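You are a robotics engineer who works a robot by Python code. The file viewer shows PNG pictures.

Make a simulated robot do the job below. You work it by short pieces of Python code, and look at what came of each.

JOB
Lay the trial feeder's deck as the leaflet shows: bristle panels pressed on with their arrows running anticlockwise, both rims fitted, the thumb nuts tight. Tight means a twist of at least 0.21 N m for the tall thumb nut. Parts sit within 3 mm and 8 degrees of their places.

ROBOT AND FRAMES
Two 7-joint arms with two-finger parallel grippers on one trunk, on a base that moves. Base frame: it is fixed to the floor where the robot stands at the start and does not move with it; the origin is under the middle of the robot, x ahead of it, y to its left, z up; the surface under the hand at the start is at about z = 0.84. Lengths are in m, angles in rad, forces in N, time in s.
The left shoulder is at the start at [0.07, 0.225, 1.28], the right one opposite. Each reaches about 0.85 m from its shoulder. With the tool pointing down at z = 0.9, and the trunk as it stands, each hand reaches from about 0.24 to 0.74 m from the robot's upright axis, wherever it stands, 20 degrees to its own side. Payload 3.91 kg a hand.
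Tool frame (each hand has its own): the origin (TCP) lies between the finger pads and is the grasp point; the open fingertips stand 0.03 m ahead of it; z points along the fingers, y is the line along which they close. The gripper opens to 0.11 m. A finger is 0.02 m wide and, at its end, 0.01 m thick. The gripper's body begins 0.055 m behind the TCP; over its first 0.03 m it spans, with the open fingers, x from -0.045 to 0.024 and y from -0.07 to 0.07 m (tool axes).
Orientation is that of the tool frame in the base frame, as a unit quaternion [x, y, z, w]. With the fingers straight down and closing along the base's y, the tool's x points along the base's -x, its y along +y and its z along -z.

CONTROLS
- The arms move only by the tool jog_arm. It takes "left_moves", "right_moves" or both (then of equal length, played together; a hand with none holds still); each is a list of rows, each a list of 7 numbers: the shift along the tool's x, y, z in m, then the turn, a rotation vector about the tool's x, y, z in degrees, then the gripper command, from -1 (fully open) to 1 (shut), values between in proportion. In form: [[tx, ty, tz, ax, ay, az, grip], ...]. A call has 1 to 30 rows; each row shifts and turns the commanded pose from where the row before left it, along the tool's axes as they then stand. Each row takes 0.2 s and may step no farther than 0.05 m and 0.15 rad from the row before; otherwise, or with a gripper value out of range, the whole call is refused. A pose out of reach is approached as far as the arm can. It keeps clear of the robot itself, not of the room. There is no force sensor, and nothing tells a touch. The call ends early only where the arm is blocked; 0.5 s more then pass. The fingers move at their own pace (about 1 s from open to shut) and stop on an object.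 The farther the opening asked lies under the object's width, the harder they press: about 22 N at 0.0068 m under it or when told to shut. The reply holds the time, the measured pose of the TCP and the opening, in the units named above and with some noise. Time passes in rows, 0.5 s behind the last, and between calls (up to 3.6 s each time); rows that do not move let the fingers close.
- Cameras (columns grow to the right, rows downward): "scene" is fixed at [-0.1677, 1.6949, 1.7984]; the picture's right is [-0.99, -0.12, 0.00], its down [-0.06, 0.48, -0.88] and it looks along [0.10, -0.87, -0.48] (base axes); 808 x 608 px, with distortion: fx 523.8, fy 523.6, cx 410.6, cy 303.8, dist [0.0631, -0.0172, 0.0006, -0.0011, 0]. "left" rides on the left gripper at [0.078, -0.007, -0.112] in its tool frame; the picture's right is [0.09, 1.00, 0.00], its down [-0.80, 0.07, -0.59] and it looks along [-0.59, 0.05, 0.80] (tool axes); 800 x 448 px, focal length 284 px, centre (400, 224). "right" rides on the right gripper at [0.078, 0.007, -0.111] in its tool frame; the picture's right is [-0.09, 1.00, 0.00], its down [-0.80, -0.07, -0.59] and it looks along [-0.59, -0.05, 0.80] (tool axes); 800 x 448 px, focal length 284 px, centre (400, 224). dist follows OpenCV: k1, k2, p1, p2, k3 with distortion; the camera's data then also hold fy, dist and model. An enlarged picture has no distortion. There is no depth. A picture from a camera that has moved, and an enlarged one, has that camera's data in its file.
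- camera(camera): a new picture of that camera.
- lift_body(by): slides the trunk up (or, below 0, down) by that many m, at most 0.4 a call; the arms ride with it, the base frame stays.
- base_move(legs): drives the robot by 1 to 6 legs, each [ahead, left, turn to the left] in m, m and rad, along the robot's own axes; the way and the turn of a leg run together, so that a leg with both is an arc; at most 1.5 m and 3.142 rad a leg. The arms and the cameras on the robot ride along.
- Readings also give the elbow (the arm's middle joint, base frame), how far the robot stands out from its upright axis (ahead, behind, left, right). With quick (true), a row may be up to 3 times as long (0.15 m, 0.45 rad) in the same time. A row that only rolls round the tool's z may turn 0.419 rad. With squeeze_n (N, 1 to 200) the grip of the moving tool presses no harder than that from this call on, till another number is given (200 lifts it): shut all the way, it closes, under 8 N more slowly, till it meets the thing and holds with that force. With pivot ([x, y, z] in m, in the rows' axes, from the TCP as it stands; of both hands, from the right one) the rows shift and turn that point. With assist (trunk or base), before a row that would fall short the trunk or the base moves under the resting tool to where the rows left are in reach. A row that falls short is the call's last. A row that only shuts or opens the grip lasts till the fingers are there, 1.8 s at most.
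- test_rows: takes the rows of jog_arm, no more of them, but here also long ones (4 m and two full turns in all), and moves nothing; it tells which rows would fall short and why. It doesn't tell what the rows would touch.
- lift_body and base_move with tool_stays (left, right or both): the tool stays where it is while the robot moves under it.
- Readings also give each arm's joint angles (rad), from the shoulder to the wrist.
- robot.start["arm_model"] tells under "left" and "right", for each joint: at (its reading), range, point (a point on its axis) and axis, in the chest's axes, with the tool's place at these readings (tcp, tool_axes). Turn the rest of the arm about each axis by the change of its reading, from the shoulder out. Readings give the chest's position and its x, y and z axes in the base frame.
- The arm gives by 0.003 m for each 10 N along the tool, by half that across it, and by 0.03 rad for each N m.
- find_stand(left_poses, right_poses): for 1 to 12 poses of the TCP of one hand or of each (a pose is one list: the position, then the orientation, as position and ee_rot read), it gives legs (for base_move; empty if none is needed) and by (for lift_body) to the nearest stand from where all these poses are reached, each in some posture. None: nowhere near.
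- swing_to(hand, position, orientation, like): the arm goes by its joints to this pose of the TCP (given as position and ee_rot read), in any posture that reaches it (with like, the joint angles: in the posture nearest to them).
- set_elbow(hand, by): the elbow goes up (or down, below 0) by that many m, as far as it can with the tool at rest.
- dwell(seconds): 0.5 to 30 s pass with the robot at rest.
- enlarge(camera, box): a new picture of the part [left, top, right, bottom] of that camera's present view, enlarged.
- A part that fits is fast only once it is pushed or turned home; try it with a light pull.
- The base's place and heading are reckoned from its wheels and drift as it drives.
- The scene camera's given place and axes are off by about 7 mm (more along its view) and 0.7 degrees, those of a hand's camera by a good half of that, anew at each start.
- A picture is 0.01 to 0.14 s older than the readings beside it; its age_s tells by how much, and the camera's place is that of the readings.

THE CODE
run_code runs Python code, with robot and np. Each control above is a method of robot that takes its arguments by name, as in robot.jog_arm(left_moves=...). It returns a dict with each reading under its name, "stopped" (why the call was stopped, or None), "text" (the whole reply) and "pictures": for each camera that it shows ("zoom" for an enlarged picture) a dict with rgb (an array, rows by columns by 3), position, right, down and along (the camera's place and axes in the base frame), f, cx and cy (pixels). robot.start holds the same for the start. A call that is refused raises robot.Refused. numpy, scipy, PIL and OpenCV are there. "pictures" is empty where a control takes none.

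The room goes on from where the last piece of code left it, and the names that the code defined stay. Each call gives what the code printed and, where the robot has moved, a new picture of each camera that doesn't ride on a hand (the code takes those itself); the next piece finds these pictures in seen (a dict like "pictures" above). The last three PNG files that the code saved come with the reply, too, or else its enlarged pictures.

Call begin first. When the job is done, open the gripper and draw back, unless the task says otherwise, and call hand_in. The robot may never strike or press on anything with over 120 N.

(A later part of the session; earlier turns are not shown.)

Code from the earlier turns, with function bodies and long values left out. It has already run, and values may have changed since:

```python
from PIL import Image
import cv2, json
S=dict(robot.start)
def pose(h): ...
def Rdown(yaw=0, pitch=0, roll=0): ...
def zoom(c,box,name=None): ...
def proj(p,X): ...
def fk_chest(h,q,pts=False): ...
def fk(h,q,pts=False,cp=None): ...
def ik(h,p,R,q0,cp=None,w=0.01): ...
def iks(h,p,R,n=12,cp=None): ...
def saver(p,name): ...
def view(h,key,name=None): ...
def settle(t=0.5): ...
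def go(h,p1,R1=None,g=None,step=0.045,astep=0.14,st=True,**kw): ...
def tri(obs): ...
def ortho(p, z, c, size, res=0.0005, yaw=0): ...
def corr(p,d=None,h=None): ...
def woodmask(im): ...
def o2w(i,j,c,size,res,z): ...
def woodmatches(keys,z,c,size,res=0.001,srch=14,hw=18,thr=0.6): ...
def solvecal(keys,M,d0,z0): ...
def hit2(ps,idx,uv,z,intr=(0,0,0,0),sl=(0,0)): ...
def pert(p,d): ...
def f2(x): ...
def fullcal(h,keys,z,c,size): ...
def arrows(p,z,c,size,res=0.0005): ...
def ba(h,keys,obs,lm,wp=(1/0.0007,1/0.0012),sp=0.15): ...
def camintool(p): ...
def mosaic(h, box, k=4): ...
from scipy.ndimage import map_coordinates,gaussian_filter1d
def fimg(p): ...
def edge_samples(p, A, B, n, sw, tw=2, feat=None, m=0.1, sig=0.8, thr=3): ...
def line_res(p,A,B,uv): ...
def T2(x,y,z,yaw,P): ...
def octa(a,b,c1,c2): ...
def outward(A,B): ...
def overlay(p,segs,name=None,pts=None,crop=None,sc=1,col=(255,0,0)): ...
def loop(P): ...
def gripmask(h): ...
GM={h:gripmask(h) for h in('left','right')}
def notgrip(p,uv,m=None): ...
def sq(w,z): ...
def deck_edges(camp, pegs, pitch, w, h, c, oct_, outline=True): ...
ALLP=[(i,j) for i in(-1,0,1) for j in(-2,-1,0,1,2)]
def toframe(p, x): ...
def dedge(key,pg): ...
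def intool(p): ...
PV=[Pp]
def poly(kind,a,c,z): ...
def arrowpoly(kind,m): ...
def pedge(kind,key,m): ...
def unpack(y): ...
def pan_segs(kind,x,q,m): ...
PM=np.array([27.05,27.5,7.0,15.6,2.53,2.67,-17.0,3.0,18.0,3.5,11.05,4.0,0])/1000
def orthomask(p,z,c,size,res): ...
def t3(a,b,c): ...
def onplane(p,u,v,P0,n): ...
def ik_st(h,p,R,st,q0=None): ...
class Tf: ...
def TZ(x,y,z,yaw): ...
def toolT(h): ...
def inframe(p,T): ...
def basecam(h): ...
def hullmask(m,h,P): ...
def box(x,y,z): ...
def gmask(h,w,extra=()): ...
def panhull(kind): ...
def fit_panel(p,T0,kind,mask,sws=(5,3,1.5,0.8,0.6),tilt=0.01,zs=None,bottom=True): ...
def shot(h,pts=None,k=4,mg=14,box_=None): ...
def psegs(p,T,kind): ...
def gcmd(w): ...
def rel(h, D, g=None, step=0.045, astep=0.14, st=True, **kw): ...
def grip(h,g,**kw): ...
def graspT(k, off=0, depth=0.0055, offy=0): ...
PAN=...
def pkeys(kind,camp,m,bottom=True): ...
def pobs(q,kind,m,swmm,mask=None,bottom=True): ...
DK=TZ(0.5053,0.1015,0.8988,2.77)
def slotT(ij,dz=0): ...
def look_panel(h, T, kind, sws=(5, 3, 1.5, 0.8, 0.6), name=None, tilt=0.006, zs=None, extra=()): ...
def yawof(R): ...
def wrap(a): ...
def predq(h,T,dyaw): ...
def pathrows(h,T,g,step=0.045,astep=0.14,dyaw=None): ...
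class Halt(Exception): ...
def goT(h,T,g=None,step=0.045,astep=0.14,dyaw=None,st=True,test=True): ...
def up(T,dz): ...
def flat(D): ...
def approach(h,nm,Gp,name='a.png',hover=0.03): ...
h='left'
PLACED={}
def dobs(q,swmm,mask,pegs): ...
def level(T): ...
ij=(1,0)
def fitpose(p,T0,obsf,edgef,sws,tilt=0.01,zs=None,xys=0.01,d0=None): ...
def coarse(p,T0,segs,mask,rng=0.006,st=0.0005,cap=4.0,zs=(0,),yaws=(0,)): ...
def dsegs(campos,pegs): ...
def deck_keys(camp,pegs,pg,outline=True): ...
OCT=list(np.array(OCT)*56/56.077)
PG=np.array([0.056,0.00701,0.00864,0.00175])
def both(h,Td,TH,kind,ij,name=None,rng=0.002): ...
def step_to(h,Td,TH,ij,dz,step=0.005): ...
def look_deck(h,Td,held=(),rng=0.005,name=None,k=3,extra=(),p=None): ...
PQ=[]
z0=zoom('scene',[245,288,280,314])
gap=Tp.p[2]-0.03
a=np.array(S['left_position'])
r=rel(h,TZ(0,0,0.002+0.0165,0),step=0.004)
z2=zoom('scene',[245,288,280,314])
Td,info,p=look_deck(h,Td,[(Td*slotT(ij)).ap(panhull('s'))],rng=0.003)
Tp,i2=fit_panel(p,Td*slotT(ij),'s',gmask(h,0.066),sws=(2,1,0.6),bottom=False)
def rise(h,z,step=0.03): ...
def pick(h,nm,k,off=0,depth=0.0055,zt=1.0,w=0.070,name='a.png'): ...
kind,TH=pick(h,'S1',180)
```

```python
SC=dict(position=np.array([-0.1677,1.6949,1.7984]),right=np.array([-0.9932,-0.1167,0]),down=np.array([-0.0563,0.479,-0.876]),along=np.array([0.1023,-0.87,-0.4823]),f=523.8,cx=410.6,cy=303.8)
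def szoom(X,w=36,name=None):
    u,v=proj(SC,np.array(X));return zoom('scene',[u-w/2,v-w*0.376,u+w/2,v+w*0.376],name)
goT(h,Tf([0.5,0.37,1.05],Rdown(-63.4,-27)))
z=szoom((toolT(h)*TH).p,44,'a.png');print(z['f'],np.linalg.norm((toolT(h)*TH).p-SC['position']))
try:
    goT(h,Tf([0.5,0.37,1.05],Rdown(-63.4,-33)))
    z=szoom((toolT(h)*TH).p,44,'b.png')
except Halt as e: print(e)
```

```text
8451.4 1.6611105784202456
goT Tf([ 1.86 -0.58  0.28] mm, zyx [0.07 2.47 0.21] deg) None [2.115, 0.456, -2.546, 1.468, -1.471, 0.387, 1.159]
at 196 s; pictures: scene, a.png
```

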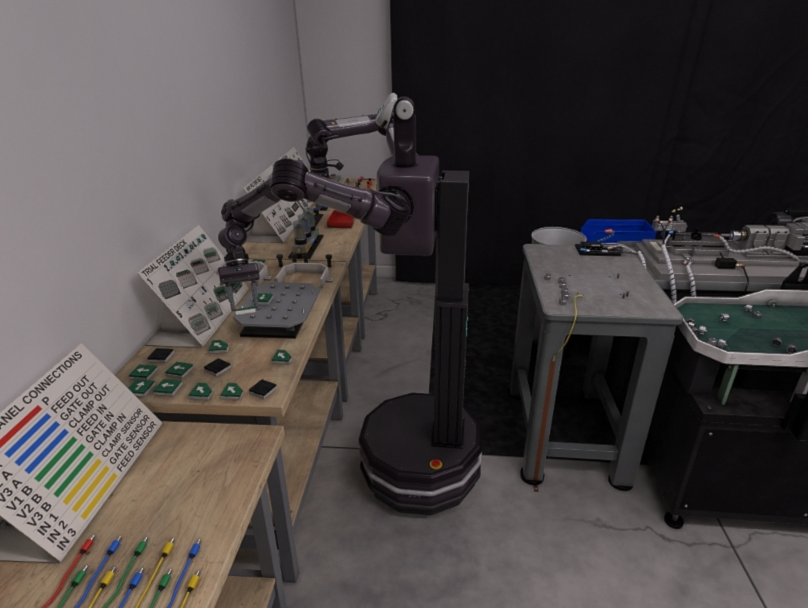

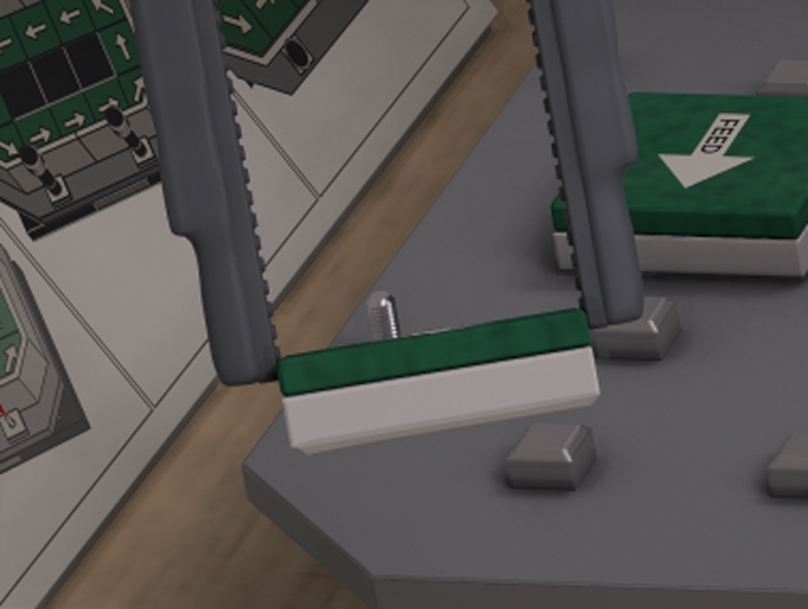

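```python
PM[:]=PM*1.005;HP=0.0183;ZA=0.0185
def dedge(key,pg):
    if key[0]=='o': return loop(np.c_[octa(*OCT),np.zeros(8)])[key[1]]
    if key[0]=='q':
        kd,T=PLACED[key[1]];A,B=pedge(kd,('a',key[2]),PM/1.005);return T.ap(A)+[0,0,ZA-HP],T.ap(B)+[0,0,ZA-HP]
    _,i,j,s_,lv=key;pitch,w,h,c=pg
    return loop([sq(w,0),sq(w,h-c),sq(w-c,h)][lv]+np.array([i*pitch,j*pitch,0]))[s_]
def aobs(q,swmm,mask):
    ob=[]
    for ij,(kd,T) in PLACED.items():
        if kd=='k': continue
        for j in range(7):
            key=('q',ij,j);A,B=dedge(key,PG)
            if (A-q['position'])@q['along']<0.04: continue
            sw=max(2,int(swmm*q['f']/np.linalg.norm(q['position']-A)/1000))
            a,b,o=proj(q,np.array([A,B,A+0.001*outward(A,B)]));t=b-a;pol=-np.sign((o-a)@[-t[1],t[0]])
            e=edge_samples(q,A,B,max(2,int(np.linalg.norm(B-A)/0.004)),sw,thr=8,m=0.2,sig=1.0,feat=lambda v,s:pol*gaussian_filter1d(v[...,0],s,axis=1,order=1))
            if len(e): e=e[notgrip(q,e,mask)]
            if len(e): ob.append((key,e))
    return ob
def look_deck(h,Td,held=(),rng=0.005,name=None,k=3,extra=(),p=None):
    if p is None: p=shot(h,k=k,box_=[6,0,790,285])
    ex=list(held)+[Td.ap(P) for P in extra];w=S[h+'_gripper_width']
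    m0=gmask(h,w,ex);m=gmask(h,w,ex+[(Td*T).ap(panhull(kd)) for kd,T in PLACED.values()]);pegs=[ij for ij in ALLP if ij not in PLACED]
    obf=lambda q,sw:dobs(q,sw,m,pegs)+aobs(q,sw,m0);ef=lambda k:dedge(k,PG);fimg(p)
    na=sum(len(e) for _,e in aobs(inframe(p,Td),rng*1000+1,m0))
    if na>=16:
        T1,info=fitpose(p,Td,lambda q,sw:(dobs(q,sw,m,[]) if sw>1.2 else dobs(q,sw,m,pegs))+aobs(q,sw,m0),ef,(rng*1000+1,3,2,1.3,0.8,0.5),tilt=0.006,zs=0.003,xys=0.005)
        info['arrow pts']=na
    else:
        sc,d0=coarse(p,Td,dsegs(Td.inv().ap(p['position']),pegs),m,rng,zs=(-0.002,-0.001,0,0.001,0.002),yaws=(-0.01,-0.005,0,0.005,0.01))
        C=[]
        for dx,dy in((0,0),(0.0016,0),(-0.0016,0),(0,0.0016),(0,-0.0016)):
            T1,info=fitpose(p,Td,obf,ef,(1.0,0.6,0.5),tilt=0.006,d0=d0+[dx,dy,0,0,0,0],xys=0.002)
            if T1 is not None: C.append((coarse(p,T1,dsegs(T1.inv().ap(p['position']),pegs),m,0,cap=3)[0],T1,info))
        C.sort(key=lambda c:-c[0]);_,T1,info=C[0]
        info['alt']=[(round(float(c[0]),2),round(float(np.linalg.norm(c[1].p-T1.p)*1000),1)) for c in C[:3]]
    if name and T1 is not None:
        q=inframe(p,T1);ob=obf(q,0.6);segs=[]
        for k_,e in ob:
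            A,B=dedge(k_,PG);n=8 if k_[0]=='o' else 1
            for i in range(n):
                a=A+(B-A)*i/n;b=A+(B-A)*(i+1)/n
                if min((a-q['position'])@q['along'],(b-q['position'])@q['along'])>0.02: segs.append((a,b))
        im=overlay(q,segs,pts=np.concatenate([e for _,e in ob]));Image.fromarray(im[::-1,::-1]).resize((1600,int(im.shape[0]*1600/im.shape[1])),Image.LANCZOS).save(name)
    return T1,info,p
def both(h,Td,TH,kind,ij,name=None,rng=0.002):
    Td,info,p=look_deck(h,Td,[TH.ap(panhull(kind))],name=name,rng=rng)
    if Td is None or info['inl']<0.5: raise Halt('deck fit %s'%info)
    T2,i2=fit_panel(p,TH,kind,gmask(h,S[h+'_gripper_width']),sws=(2,1,0.6),tilt=0.02,bottom=False)
    E=slotT(ij).inv()*Td.inv()*T2
    print('  slot err',E,'| in hand',np.round(T2.p*1000,1),'| fits',info['n'],info['inl'],info.get('arrow pts'),info.get('alt'),i2['n'],i2['inl'],'| deck',np.round((toolT(h)*Td).p*1000,1))
    return Td,T2,E
def carry(h,kind,TH,ij,zt=1.0,name='a.png',rng=0.005):
    Tt=level(DK*slotT(ij,0.026)*TH.inv());rise(h,zt);goT(h,Tf([*Tt.p[:2],zt],Tt.R));goT(h,Tt,step=0.02);print(' q',S[h+'_joint angles'])
    return both(h,toolT(h).inv()*DK,TH,kind,ij,name,rng)
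goT(h,Tf([0.5,0.35,1.03],Rdown(-63.4)))
ij=(1,1);Td,TH,E=carry(h,'s',TH,ij)
```

```text
q [1.845, 0.417, -2.182, 1.429, -1.105, 0.307, 1.056]
  slot err Tf([-1.45  1.41 25.88] mm, zyx [-0.21 -0.64 -0.13] deg) | in hand [-1.   0.  25.2] | fits 141 0.79 None [(2.48, 0.0), (2.4, 1.7), (2.15, 1.6)] 52 0.98 | deck [506.5 103.1 898.7]
at 201 s; pictures: scene, a.png
```

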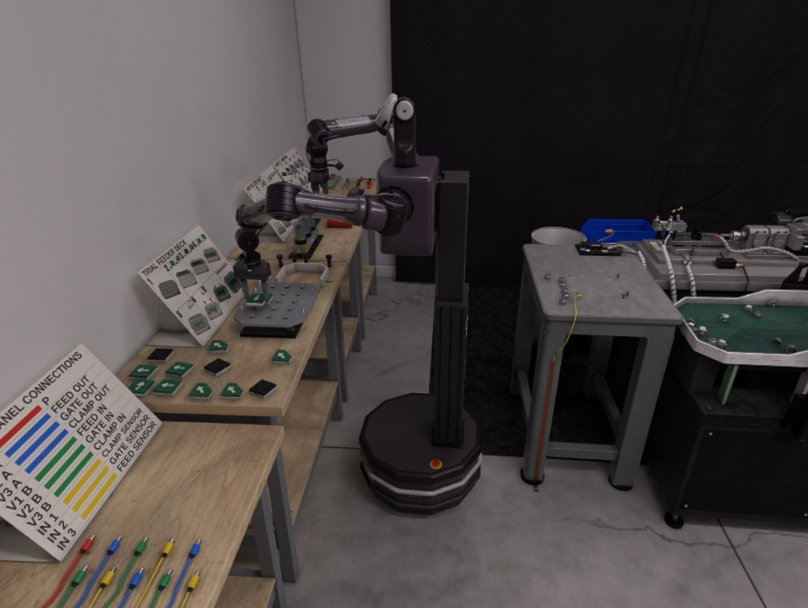

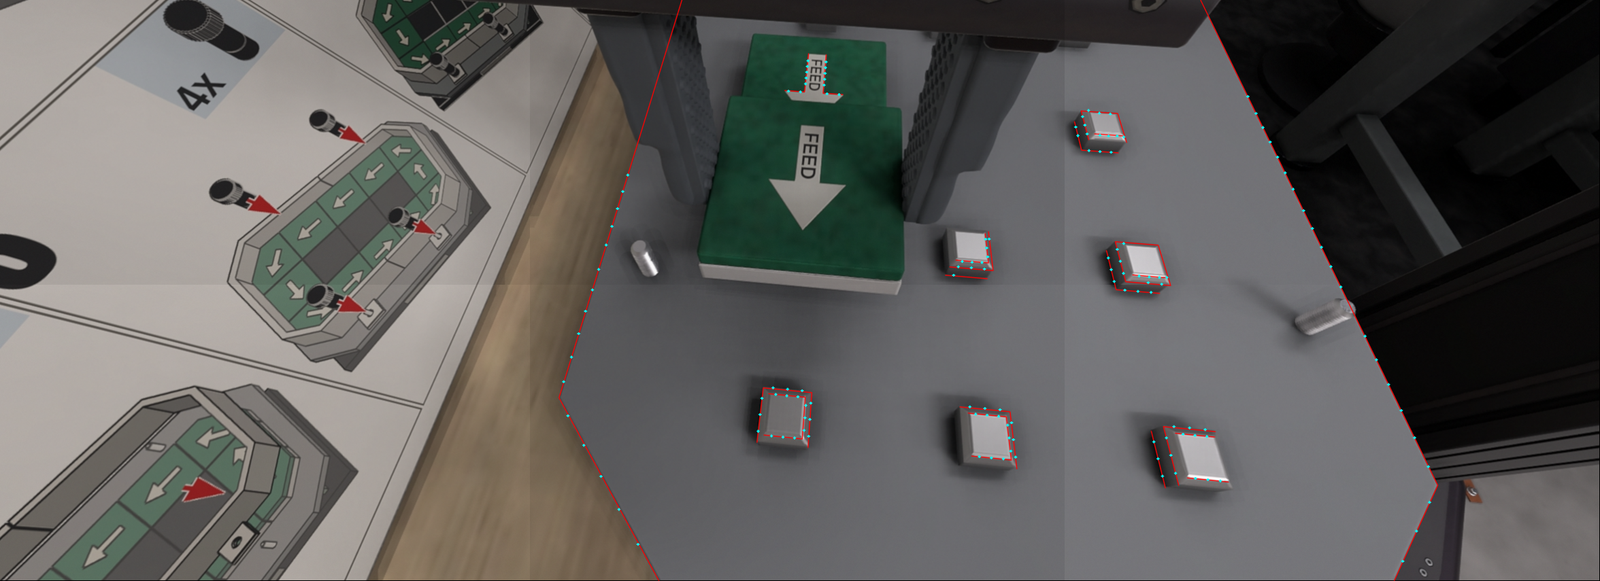

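```python
def align(h,Td,TH,kind,ij,dz,tol=0.0005,n=3):
    for i in range(n):
        Td=step_to(h,Td,TH,ij,dz);Td,TH,E=both(h,Td,TH,kind,ij,name='a.png')
        if np.abs(E.p[:2]).max()<tol and abs(E.R.as_rotvec()[2])<0.006: break
    return Td,TH,E
Td,TH,E=align(h,Td,TH,'s',ij,0.020)
Td,TH,E=align(h,Td,TH,'s',ij,0.010,n=1)
Td,TH,E=align(h,Td,TH,'s',ij,0.004,n=1)
for i in range(6):
    rel(h,TZ(0,0,0.0015,0));Td,TH,E=both(h,Td,TH,'s',ij,name='a.png')
z=szoom((DK*slotT(ij)).p+[0,-0.02,0],44,'b.png')
```

```text
slot err Tf([-0.04 -0.33 20.38] mm, zyx [-0.19 -0.49 -0.29] deg) | in hand [-1.1  0.  25.2] | fits 150 0.79 None [(2.49, 0.0), (2.43, 1.7), (2.15, 1.6)] 49 1.0 | deck [506.3 103.3 898.7]
  slot err Tf([-0.43  0.14  9.82] mm, zyx [ 0.27 -0.2  -0.22] deg) | in hand [-1.1  0.  25.1] | fits 150 0.77 None [(2.51, 0.0), (2.44, 1.7), (2.15, 1.6)] 45 1.0 | deck [505.8 103.2 898.7]
  slot err Tf([-0.19  0.1   4.17] mm, zyx [ 0.27 -0.28 -0.27] deg) | in hand [-1.   0.  25.1] | fits 147 0.78 None [(2.5, 0.0), (2.42, 1.7), (2.17, 1.6)] 44 1.0 | deck [506.1 101.8 898.2]
  slot err Tf([-0.53  0.43  2.44] mm, zyx [ 0.27  0.13 -0.34] deg) | in hand [-1.  0. 25.] | fits 145 0.78 None [(2.48, 0.0), (2.38, 1.7), (2.12, 1.6)] 45 1.0 | deck [506.3 103.5 899.1]
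  slot err Tf([-0.41  0.14  0.91] mm, zyx [ 0.27  2.28 -0.1 ] deg) | in hand [-1.2 -0.  25. ] | fits 143 0.78 None [(2.53, 0.0), (2.39, 1.7), (2.13, 1.5)] 58 0.95 | deck [506.  102.2 897.7]
  slot err Tf([-0.31  0.17  0.55] mm, zyx [0.13 3.04 0.23] deg) | in hand [-1.1 -0.  24.7] | fits 144 0.81 None [(2.52, 0.0), (2.39, 1.7), (2.1, 1.6)] 56 0.89 | deck [506.3 103.7 898.7]
  slot err Tf([-0.37  0.16  0.4 ] mm, zyx [0.14 3.24 0.27] deg) | in hand [-1.2 -0.  24.8] | fits 144 0.78 None [(2.51, 0.0), (2.38, 1.7), (2.17, 1.5)] 56 0.91 | deck [506.3 103.7 898.7]
  slot err Tf([-0.39  0.16  0.38] mm, zyx [0.16 3.27 0.23] deg) | in hand [-1.2 -0.  24.9] | fits 142 0.8 None [(2.51, 0.0), (2.38, 1.7), (2.06, 1.6)] 56 0.89 | deck [506.3 103.7 898.7]
  slot err Tf([-0.49  0.15  0.15] mm, zyx [0.2  3.34 0.02] deg) | in hand [-1.3 -0.  25.1] | fits 143 0.79 None [(2.52, 0.0), (2.4, 1.7), (2.12, 1.6)] 56 0.89 | deck [506.3 103.7 898.7]
at 211 s; pictures: scene, a.png, b.png
```

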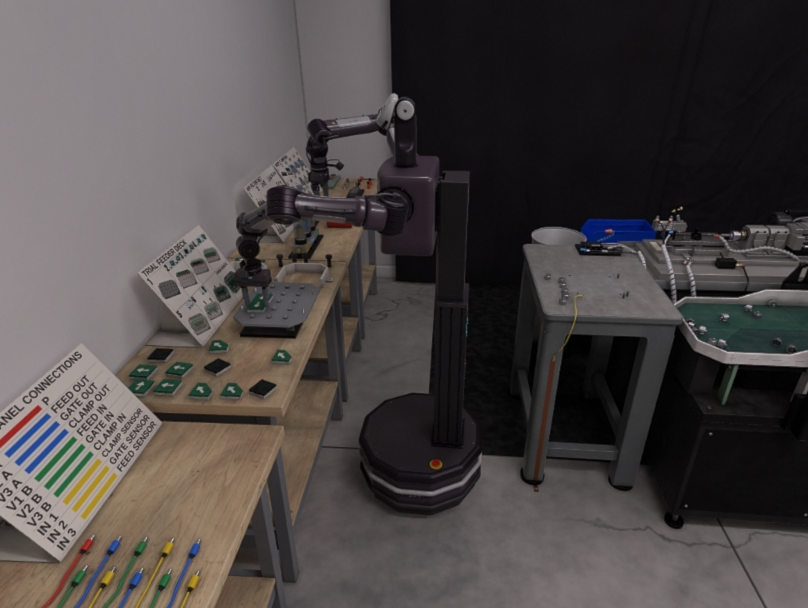

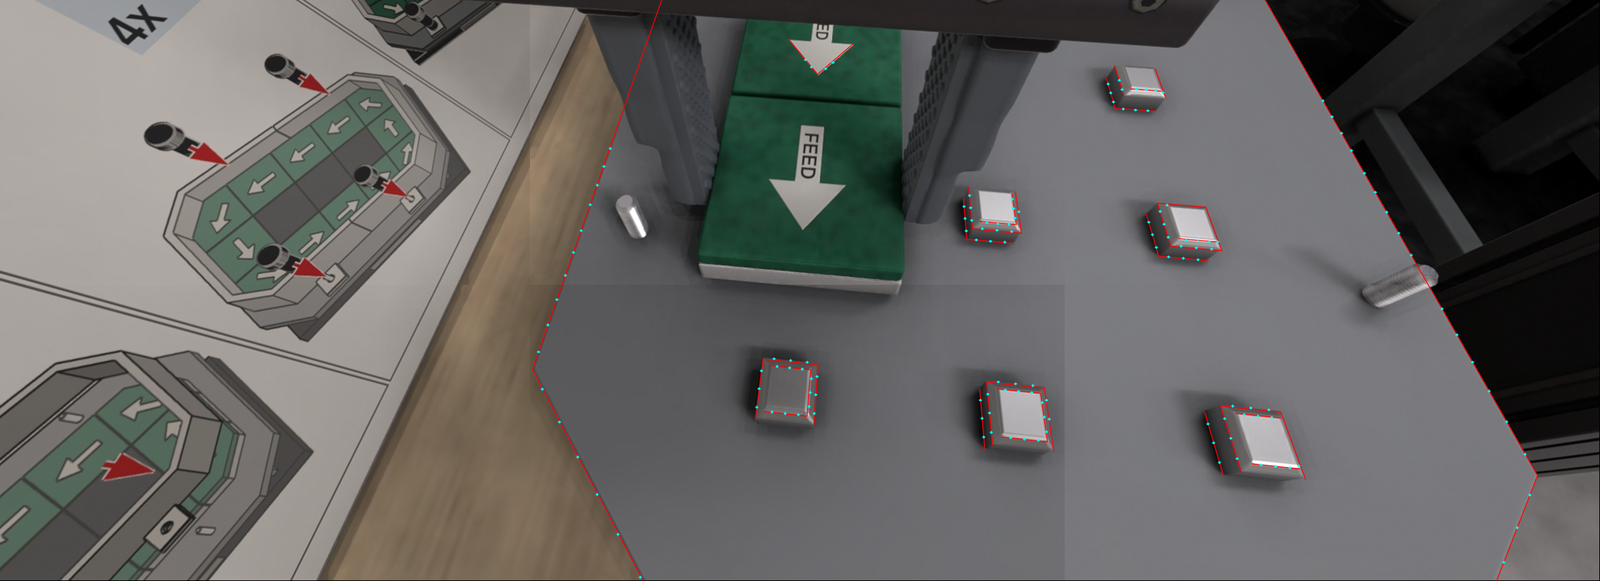

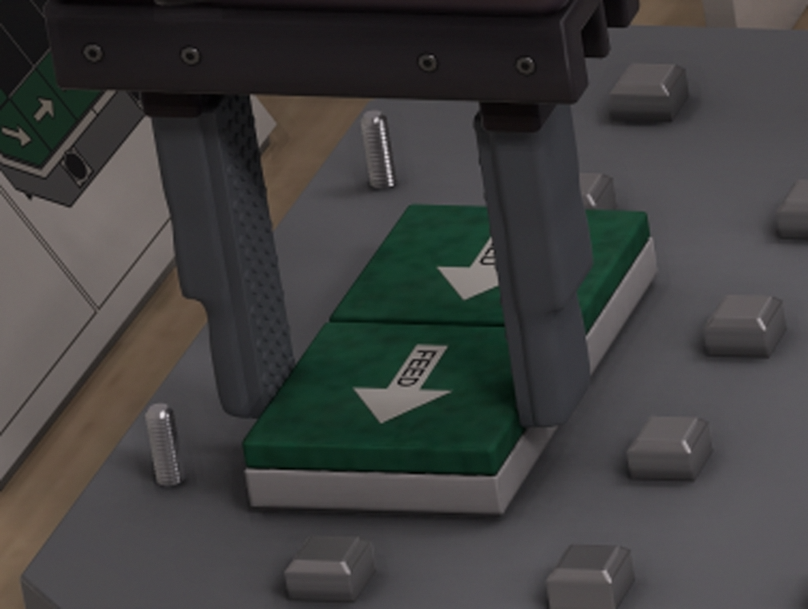

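```python
def both(h,Td,TH,kind,ij,name=None,rng=0.002):
    Td,info,p=look_deck(h,Td,[TH.ap(panhull(kind))],name=name,rng=rng)
    if Td is None or info['inl']<0.5: raise Halt('deck fit %s'%info)
    T2,i2=fit_panel(p,TH,kind,gmask(h,S[h+'_gripper_width']),sws=(1.5,0.8,0.5),tilt=0.002,bottom=False)
    E=slotT(ij).inv()*Td.inv()*T2
    print('  slot err',np.round(E.p*1000,2),round(np.degrees(E.R.as_rotvec()[2]),2),'| in hand',np.round(T2.p*1000,1),'| fits',info['n'],info['inl'],info.get('arrow pts'),info.get('alt'),i2['n'],i2['inl'],'| deck',np.round((toolT(h)*Td).p*1000,1))
    return Td,T2,E
def release_press(h,Td,kind,ij,over=0.0125,w=0.064):
    grip(h,gcmd(w))
    D=TZ(0,0,-0.022,0);rel(h,D,step=0.008);Td=D.inv()*Td
    Td,info,p=look_deck(h,Td,[(Td*slotT(ij,0.002)).ap(panhull(kind))],rng=0.004)
    Tp,i2=fit_panel(p,Td*slotT(ij,0.001),kind,gmask(h,w),sws=(2.5,1.5,0.8,0.5),tilt=0.01,bottom=False);E=slotT(ij).inv()*Td.inv()*Tp;print('  let go:',E,i2['inl'])
    if np.abs(E.p[:2]).max()>0.0025 or E.p[2]>0.0065: raise Halt('not on its peg?')
    grip(h,1.0)
    c=(Td*slotT(ij)).p;gap=c[2]-0.0298
    rel(h,TZ(c[0],c[1],gap-0.007,0),step=0.008,st=False)
    r=rel(h,TZ(0,0,0.007+over,0),step=0.003);zp=S[h+'_position'][2]
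    if r['stopped']: raise Halt('press stopped')
    Td1,info,p=look_deck(h,TZ(c[0],c[1],gap,0).inv()*Td,[(TZ(c[0],c[1],gap,0).inv()*Td*slotT(ij)).ap(panhull(kind))],rng=0.003)
    tip=Td1.inv().ap([0,0,0.0298]);print('  pressed: fingertips over deck %.1f mm'%(tip[2]*1000),np.round(tip[:2]*1000,1),info['inl'])
    rel(h,TZ(0,0,-over-0.035,0),step=0.012);PLACED[ij]=(kind,slotT(ij));grip(h,gcmd(0.07))
    return tip[2]
rel(h,TZ(0,0,-0.004,0))
release_press(h,Td,'s',ij)
z=szoom((DK*slotT(ij)).p+[0,-0.02,0],44,'b.png')
```

```text
let go: Tf([-0.19  0.11  0.79] mm, zyx [ 0.33  3.   -0.95] deg) 0.93
  pressed: fingertips over deck 17.9 mm [56.5 56.1] 0.77
at 224 s; pictures: scene, b.png
```

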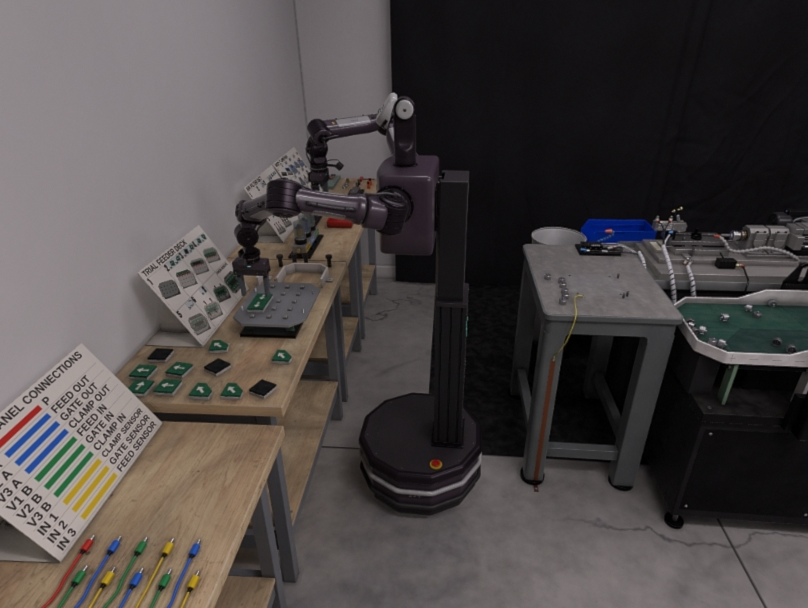

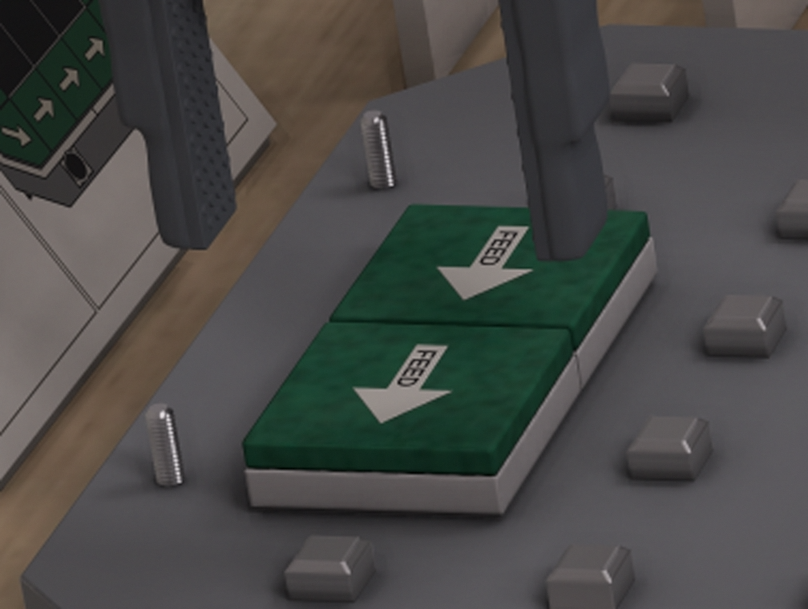

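```python
def place(h,kind,TH,ij,free=True,zt=1.0,rng=0.005):
    global DK
    Td,TH,E=carry(h,kind,TH,ij,zt,rng=rng)
    Td,TH,E=align(h,Td,TH,kind,ij,0.0205)
    Td,TH,E=align(h,Td,TH,kind,ij,0.0105,tol=0.0006,n=2)
    if E.p[2]>0.013: raise Halt('stuck above')
    depth=0.0298-TH.p[2]
    dz=0.002 if free else depth+0.0005
    Td,TH,E=align(h,Td,TH,kind,ij,dz,n=1)
    if E.p[2]>max(dz+0.002,0.007): raise Halt('did not enter')
    tip=release_press(h,Td,kind,ij)
    z=szoom((DK*slotT(ij)).p,60,'b.png')
    if tip>0.0190: raise Halt('proud')
kind,TH=pick(h,'C3',-90,-0.014,depth=0.006)
place(h,kind,TH,(1,2))
```

```text
q [1.81, 1.306, -2.185, 1.885, -1.182, -0.063, 0.562]
 seen Tf([402.58 368.76 856.77] mm, zyx [ 0.97 -0.71 -0.08] deg) {'n': 85, 'inl': 0.88, 'med': 0.35, 'sd': array([0.04, 0.12, 0.23, 3.42, 4.27, 1.97])}
 step Tf([ 1.45 -1.33 10.42] mm, zyx [0.09 0.   0.  ] deg)
 left over Tf([-0.03  0.28 -0.46] mm, zyx [ 0.18  0.82 -0.84] deg) {'n': 85, 'inl': 0.85, 'med': 0.35, 'sd': array([0.03, 0.09, 0.15, 2.69, 3.41, 1.7 ])}
 in hand Tf([-13.73   0.16  24.06] mm, zyx [  89.23    0.86 -179.5 ] deg) {'n': 72, 'inl': 0.96, 'med': 0.23, 'sd': array([0.03, 0.08, 0.13, 2.36, 2.91, 1.63])} 0.0542
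 q [1.855, 0.515, -2.187, 1.45, -1.127, 0.291, -2.18]
  slot err [ 0.55  1.2  26.28] -0.2 | in hand [-13.7   0.2  24. ] | fits 146 0.9 29 None 59 1.0 | deck [506.3 101.5 898. ]
  slot err [ 0.46 -0.15 20.44] -0.22 | in hand [-13.7   0.2  24. ] | fits 144 0.9 29 None 59 1.0 | deck [505.2 102.8 899. ]
  slot err [-0.87 -0.62 10.1 ] -0.21 | in hand [-13.7   0.2  23.9] | fits 143 0.92 29 None 59 1.0 | deck [505.4 102.5 897.3]
  slot err [ 0.48 -0.17 10.4 ] 0.25 | in hand [-13.7   0.2  23.9] | fits 143 0.91 29 None 59 1.0 | deck [506.1 102.4 897.8]
  slot err [ 0.32 -0.29  2.24] 0.39 | in hand [-13.9   0.2  24.1] | fits 138 0.92 29 None 59 1.0 | deck [506.3 102.  898.4]
  let go: Tf([ 1.26 -3.09 -4.38] mm, zyx [-0.28  1.32  0.1 ] deg) 0.82
Traceback (most recent call last):
  File "code55", line 16, in <module>
    place(h,kind,TH,(1,2))
    ~~~~~^^^^^^^^^^^^^^^^^
  File "code55", line 12, in place
    tip=release_press(h,Td,kind,ij)
  File "code54", line 14, in release_press
    if np.abs(E.p[:2]).max()>0.0025 or E.p[2]>0.0065: raise Halt('not on its peg?')
                                                      ^^^^^^^^^^^^^^^^^^^^^^^^^^^^^
Halt: not on its peg?
at 253 s; pictures: scene, a.png
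```

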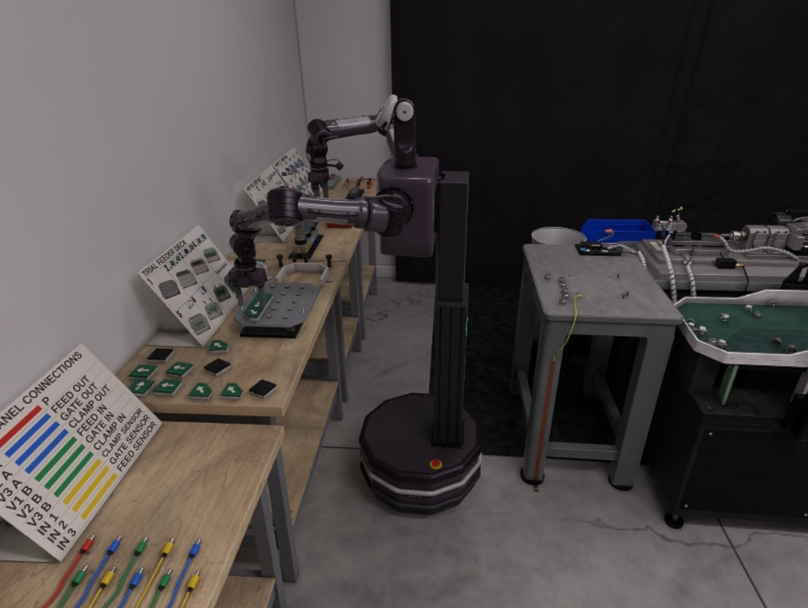

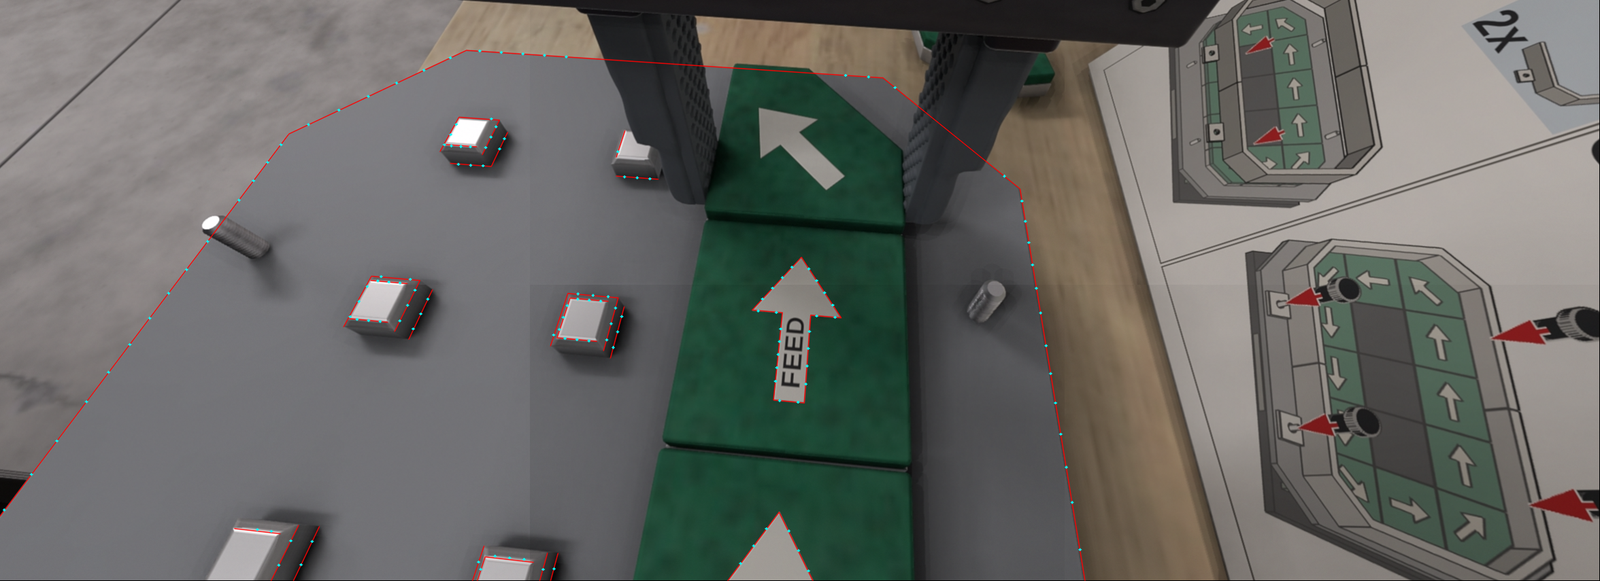

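```python
def fit_slot(p,T0,kind,ij,mask,sws,tilt,zs=None):
    sk=set();R=slotT(ij).R
    for j in range(5 if kind=='c' else 4):
        n=R.apply(outward(*pedge(kind,('t',j),PM)))
        if max(abs(n))>0.9 and (ij[0]+int(round(n[0])),ij[1]+int(round(n[1]))) in PLACED: sk.add(j)
    return fitpose(p,T0,lambda q,sw:[(k,e) for k,e in pobs(q,kind,PM,sw,mask,False) if k[0]=='a' or k[1] not in sk],lambda k:pedge(kind,k,PM),sws,tilt,zs)
ij=(1,2);kind='c'
Td=toolT(h).inv()*DK
Td,info,p=look_deck(h,Td,[(Td*slotT(ij,0.002)).ap(panhull(kind))],rng=0.004);print(info)
Tp,i2=fit_slot(p,Td*slotT(ij,0.001),kind,ij,gmask(h,0.064),(2.5,1.5,0.8,0.5),0.005,0.002);print(slotT(ij).inv()*Td.inv()*Tp,i2)
overlay(p,psegs(p,Tp,kind),'a.png',crop=(800,300,1600,850))
z=szoom((DK*slotT(ij)).p,50,'b.png')
```

```text
{'n': 152, 'inl': 0.89, 'med': 0.21, 'sd': array([0.03, 0.02, 0.06, 0.53, 0.35, 0.36]), 'arrow pts': 27}
Tf([ 0.3   0.43 -0.12] mm, zyx [-0.07 -0.26  0.57] deg) {'n': 59, 'inl': 0.98, 'med': 0.2, 'sd': array([0.04, 0.16, 0.24, 3.48, 4.33, 2.02])}
at 253 s; pictures: a.png, b.png
```

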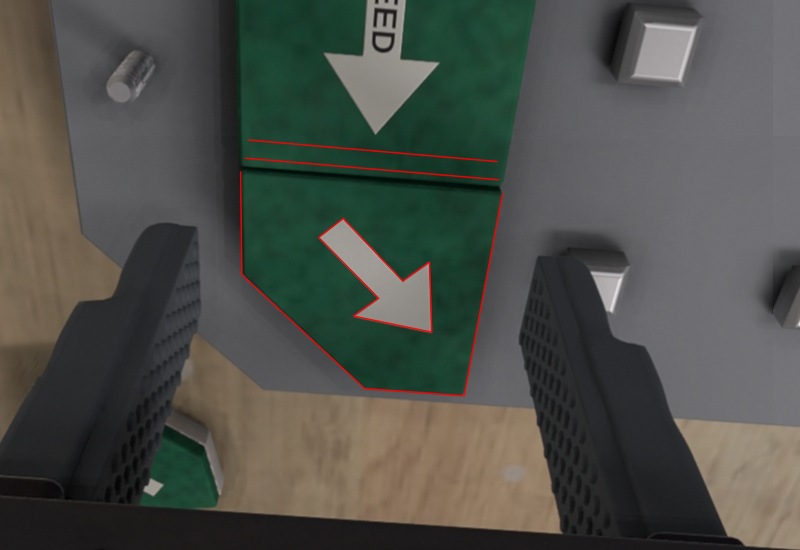

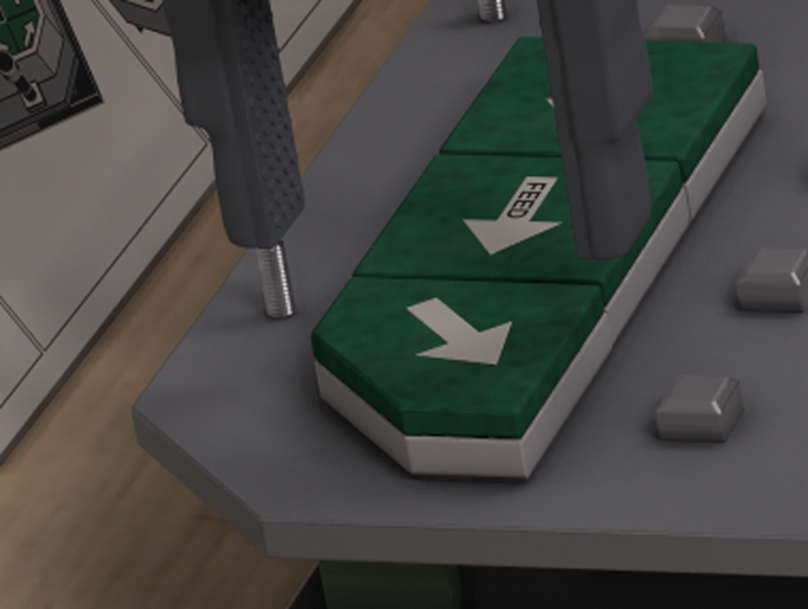

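```python
def both(h,Td,TH,kind,ij,name=None,rng=0.002):
    Td,info,p=look_deck(h,Td,[TH.ap(panhull(kind))],name=name,rng=rng)
    if Td is None or info['inl']<0.5: raise Halt('deck fit %s'%info)
    low=(slotT(ij).inv()*Td.inv()*TH).p[2]<0.013;m=gmask(h,S[h+'_gripper_width'])
    T2,i2=fit_slot(p,TH,kind,ij,m,(1.5,0.8,0.5),0.003,0.001) if low else fit_panel(p,TH,kind,m,sws=(1.5,0.8,0.5),tilt=0.003,zs=0.001,bottom=False)
    if T2 is None: T2=TH
    E=slotT(ij).inv()*Td.inv()*T2
    print('  slot err',np.round(E.p*1000,2),round(np.degrees(E.R.as_rotvec()[2]),2),'| in hand',np.round(T2.p*1000,1),'| fits',info['n'],info['inl'],info.get('arrow pts'),info.get('alt'),i2['n'],i2['inl'],'| deck',np.round((toolT(h)*Td).p*1000,1))
    return Td,T2,E
def press(h,Td,kind,ij,over=0.0125):
    grip(h,1.0)
    c=(Td*slotT(ij)).p;gap=c[2]-0.0298
    rel(h,TZ(c[0],c[1],gap-0.009,0),step=0.008,st=False)
    r=rel(h,TZ(0,0,0.009+over,0),step=0.003)
    if r['stopped']: raise Halt('press stopped')
    Td=TZ(c[0],c[1],gap,0).inv()*Td
    Td1,info,p=look_deck(h,Td,[(Td*slotT(ij)).ap(panhull(kind))],rng=0.003)
    tip=Td1.inv().ap([0,0,0.0298]);print('  pressed: fingertips over deck %.1f mm'%(tip[2]*1000),np.round(tip[:2]*1000,1),info['inl'])
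    rel(h,TZ(0,0,-over-0.035,0),step=0.012);PLACED[ij]=(kind,slotT(ij));grip(h,gcmd(0.07))
    return tip[2]
def release_press(h,Td,kind,ij,over=0.0125,w=0.064):
    grip(h,gcmd(w))
    D=TZ(0,0,-0.022,0);rel(h,D,step=0.008);Td=D.inv()*Td
    Td,info,p=look_deck(h,Td,[(Td*slotT(ij,0.002)).ap(panhull(kind))],rng=0.004)
    Tp,i2=fit_slot(p,Td*slotT(ij,0.001),kind,ij,gmask(h,w),(2.5,1.5,0.8,0.5),0.005,0.002)
    if Tp is not None:
        E=slotT(ij).inv()*Td.inv()*Tp;print('  let go:',E,i2['n'],i2['inl']);overlay(p,psegs(p,Tp,kind),'c.png',crop=(800,250,1600,850))
        if np.abs(E.p[:2]).max()>0.0025 or E.p[2]>0.0065: raise Halt('not on its peg?')
    return press(h,Td,kind,ij,over)
z0=szoom((DK*slotT(ij)).p,50)
press(h,Td,kind,ij)
z1=szoom((DK*slotT(ij)).p,50)
Image.fromarray(np.hstack([z1['rgb'],np.clip(128+3*(z1['rgb'].astype(int)-z0['rgb']),0,255).astype(np.uint8)])).save('b.png')
print(predq(h,level(DK*slotT((1,-2),0.0)*graspT(180,-0.014)),180),predq(h,level(DK*slotT((1,-2),0.06)*graspT(180,-0.014)),180))
```

```text
pressed: fingertips over deck 17.7 mm [ 56.2 112.3] 0.93
(array([ 1.6934, -0.0278, -2.1304,  1.0361, -1.1299,  0.3849,  1.1648]), np.float64(0.00012569302996780573)) (array([ 1.8356, -0.0101, -2.1315,  1.1146, -1.1656,  0.4805,  1.1976]), np.float64(0.0001180795360441667))
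at 262 s; pictures: scene, b.png
```

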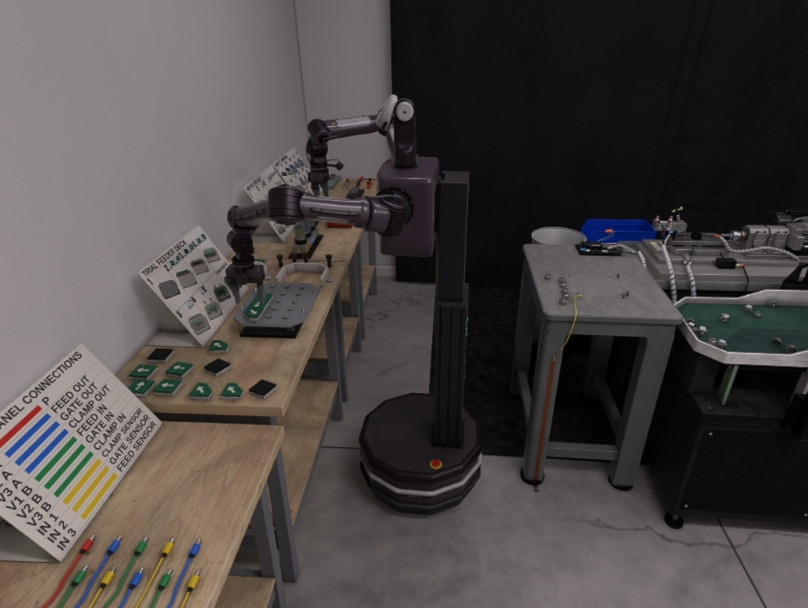

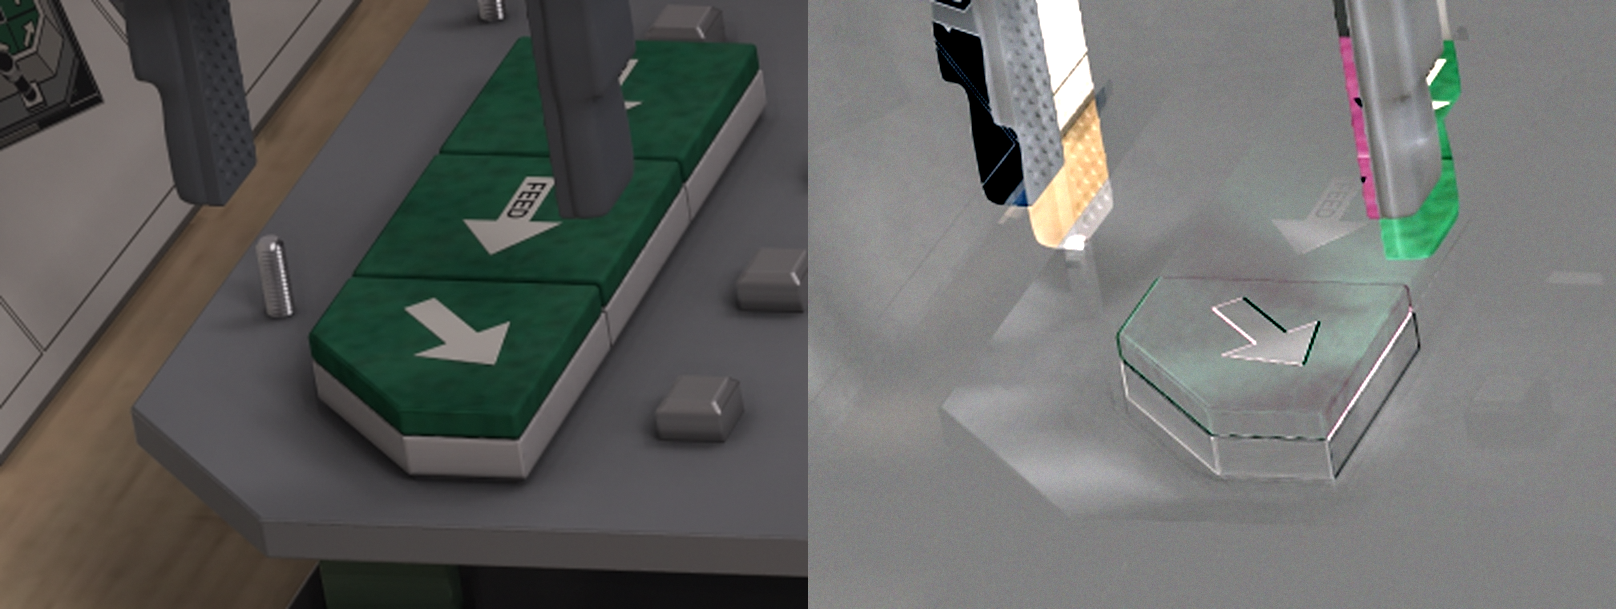

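```python
def pulltest(h,ij,kind,Gp,pull=0.003,w=0.064):
    Td=toolT(h).inv()*DK
    Td,info,p=look_deck(h,Td,rng=0.004)
    D=flat(Td*slotT(ij)*up(Gp,0.012));rel(h,D,g=gcmd(w),step=0.008);Td=D.inv()*Td
    Td,info,p=look_deck(h,Td,rng=0.003)
    D=flat(Td*slotT(ij)*Gp);rel(h,D,step=0.004);Td=D.inv()*Td
    print(grip(h,1.0));Td,info,p=look_deck(h,Td,rng=0.003);a=Td.inv().p;z0=szoom((DK*slotT(ij)).p,50)
    rel(h,TZ(0,0,-pull,0),step=0.001)
    Td,info,p=look_deck(h,Td,rng=0.003);b=Td.inv().p;z1=szoom((DK*slotT(ij)).p,50)
    Image.fromarray(np.hstack([z1['rgb'],np.clip(128+3*(z1['rgb'].astype(int)-z0['rgb']),0,255).astype(np.uint8)])).save('b.png')
    rel(h,TZ(0,0,pull,0),step=0.001);grip(h,gcmd(w));rel(h,TZ(0,0,-0.04,0),step=0.01)
    print('hand rose by',(b-a)*1000)
pulltest(h,(1,2),'c',graspT(-90,-0.014,0.007))
```

```text
0.054
hand rose by [-0.1672 -0.3621  3.5351]
at 273 s; pictures: scene, b.png
```

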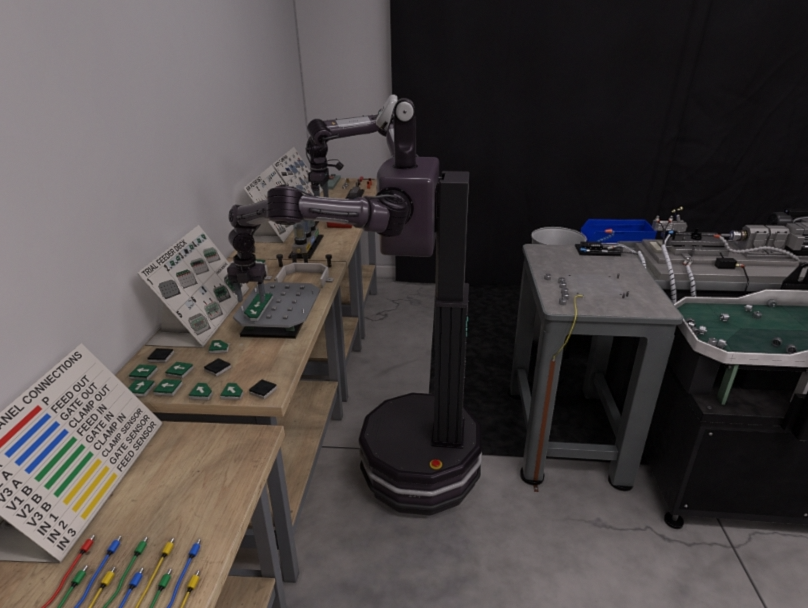

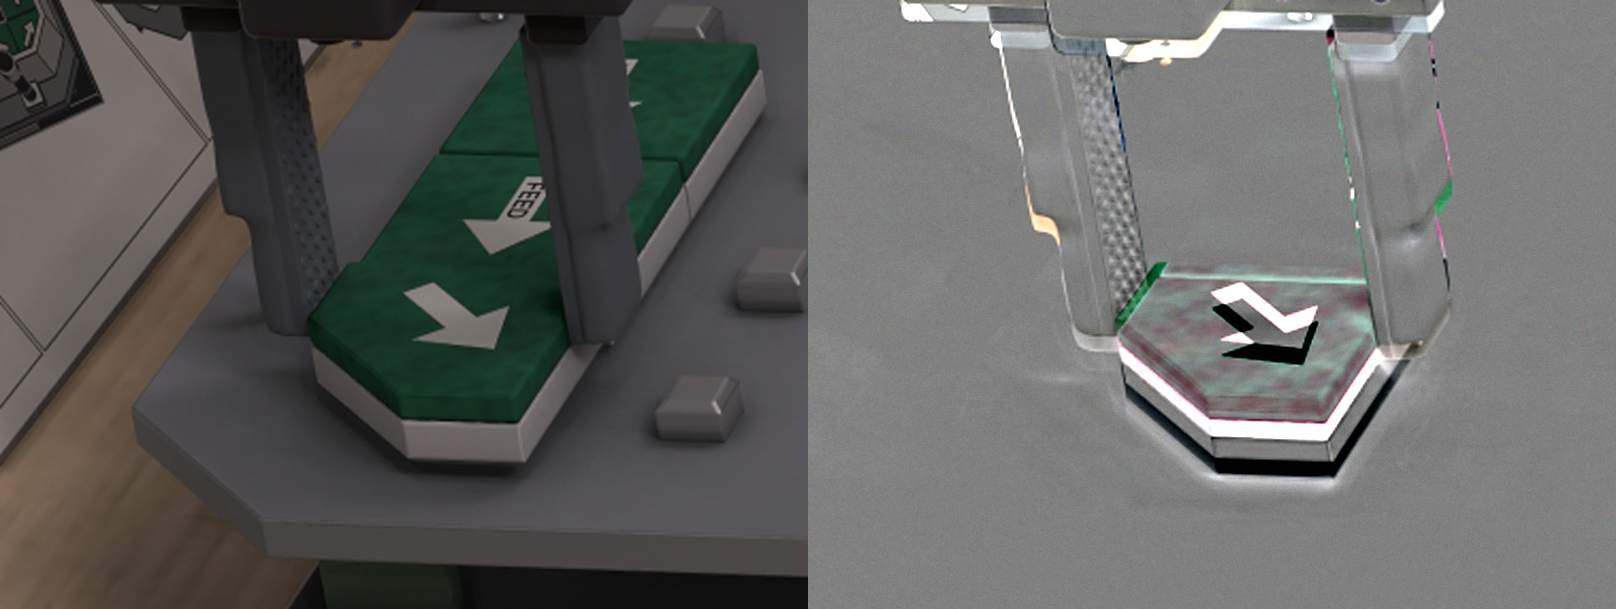

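```python
def shift(a,b,box):
    l,t,r,bt=box;A=a['rgb'][t:bt,l:r,0].astype(np.float32);B=b['rgb'][t:bt,l:r,0].astype(np.float32)
    def cen(I):
        w=np.clip((I-70)/40,0,1);ii,jj=np.mgrid[:I.shape[0],:I.shape[1]];return np.array([(w*jj).sum(),(w*ii).sum()])/w.sum()
    return cen(B)-cen(A)
BX=(385,275,530,385)
zr=z1;ij=(1,2);kind='c';del PLACED[ij]
print('now vs pressed',shift(zr,szoom((DK*slotT(ij)).p,50),BX))
Td=toolT(h).inv()*DK
Td,info,p=look_deck(h,Td,[(Td*slotT(ij,0.002)).ap(panhull(kind))],rng=0.004)
press(h,Td,kind,ij)
print('now vs pressed',shift(zr,szoom((DK*slotT(ij)).p,50),BX))
Gp=graspT(-90,-0.014,0.007)
Td=toolT(h).inv()*DK
Td,info,p=look_deck(h,Td,rng=0.004)
D=flat(Td*slotT(ij)*up(Gp,0.012));rel(h,D,g=gcmd(0.064),step=0.008);Td=D.inv()*Td
Td,info,p=look_deck(h,Td,rng=0.003)
D=flat(Td*slotT(ij)*Gp);rel(h,D,step=0.004);Td=D.inv()*Td
Td,info,p=look_deck(h,Td,rng=0.003);print(Td*slotT(ij)*Gp)
print(grip(h,1.0));print('gripped',shift(zr,szoom((DK*slotT(ij)).p,50),BX))
for i in range(4):
    rel(h,TZ(0,0,-0.0006,0));s_=shift(zr,szoom((DK*slotT(ij)).p,50,'b.png'),BX);print((i+1)*0.6,s_)
    if abs(s_[1])>2: break
npull=i+1
```

```text
now vs pressed [-1.4844  0.7943]
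  pressed: fingertips over deck 17.7 mm [ 55.8 111.8] 0.91
now vs pressed [-0.0144 -0.0269]
Tf([0.13 0.1  0.47] mm, zyx [ 0.29 -0.03  0.13] deg)
0.054
gripped [-0.0199 -0.2004]
0.6 [-0.0215 -0.1887]
1.2 [-0.0384 -0.1801]
1.7999999999999998 [-0.0436 -0.2023]
2.4 [-0.0619 -0.2283]
at 290 s; pictures: scene, b.png
```

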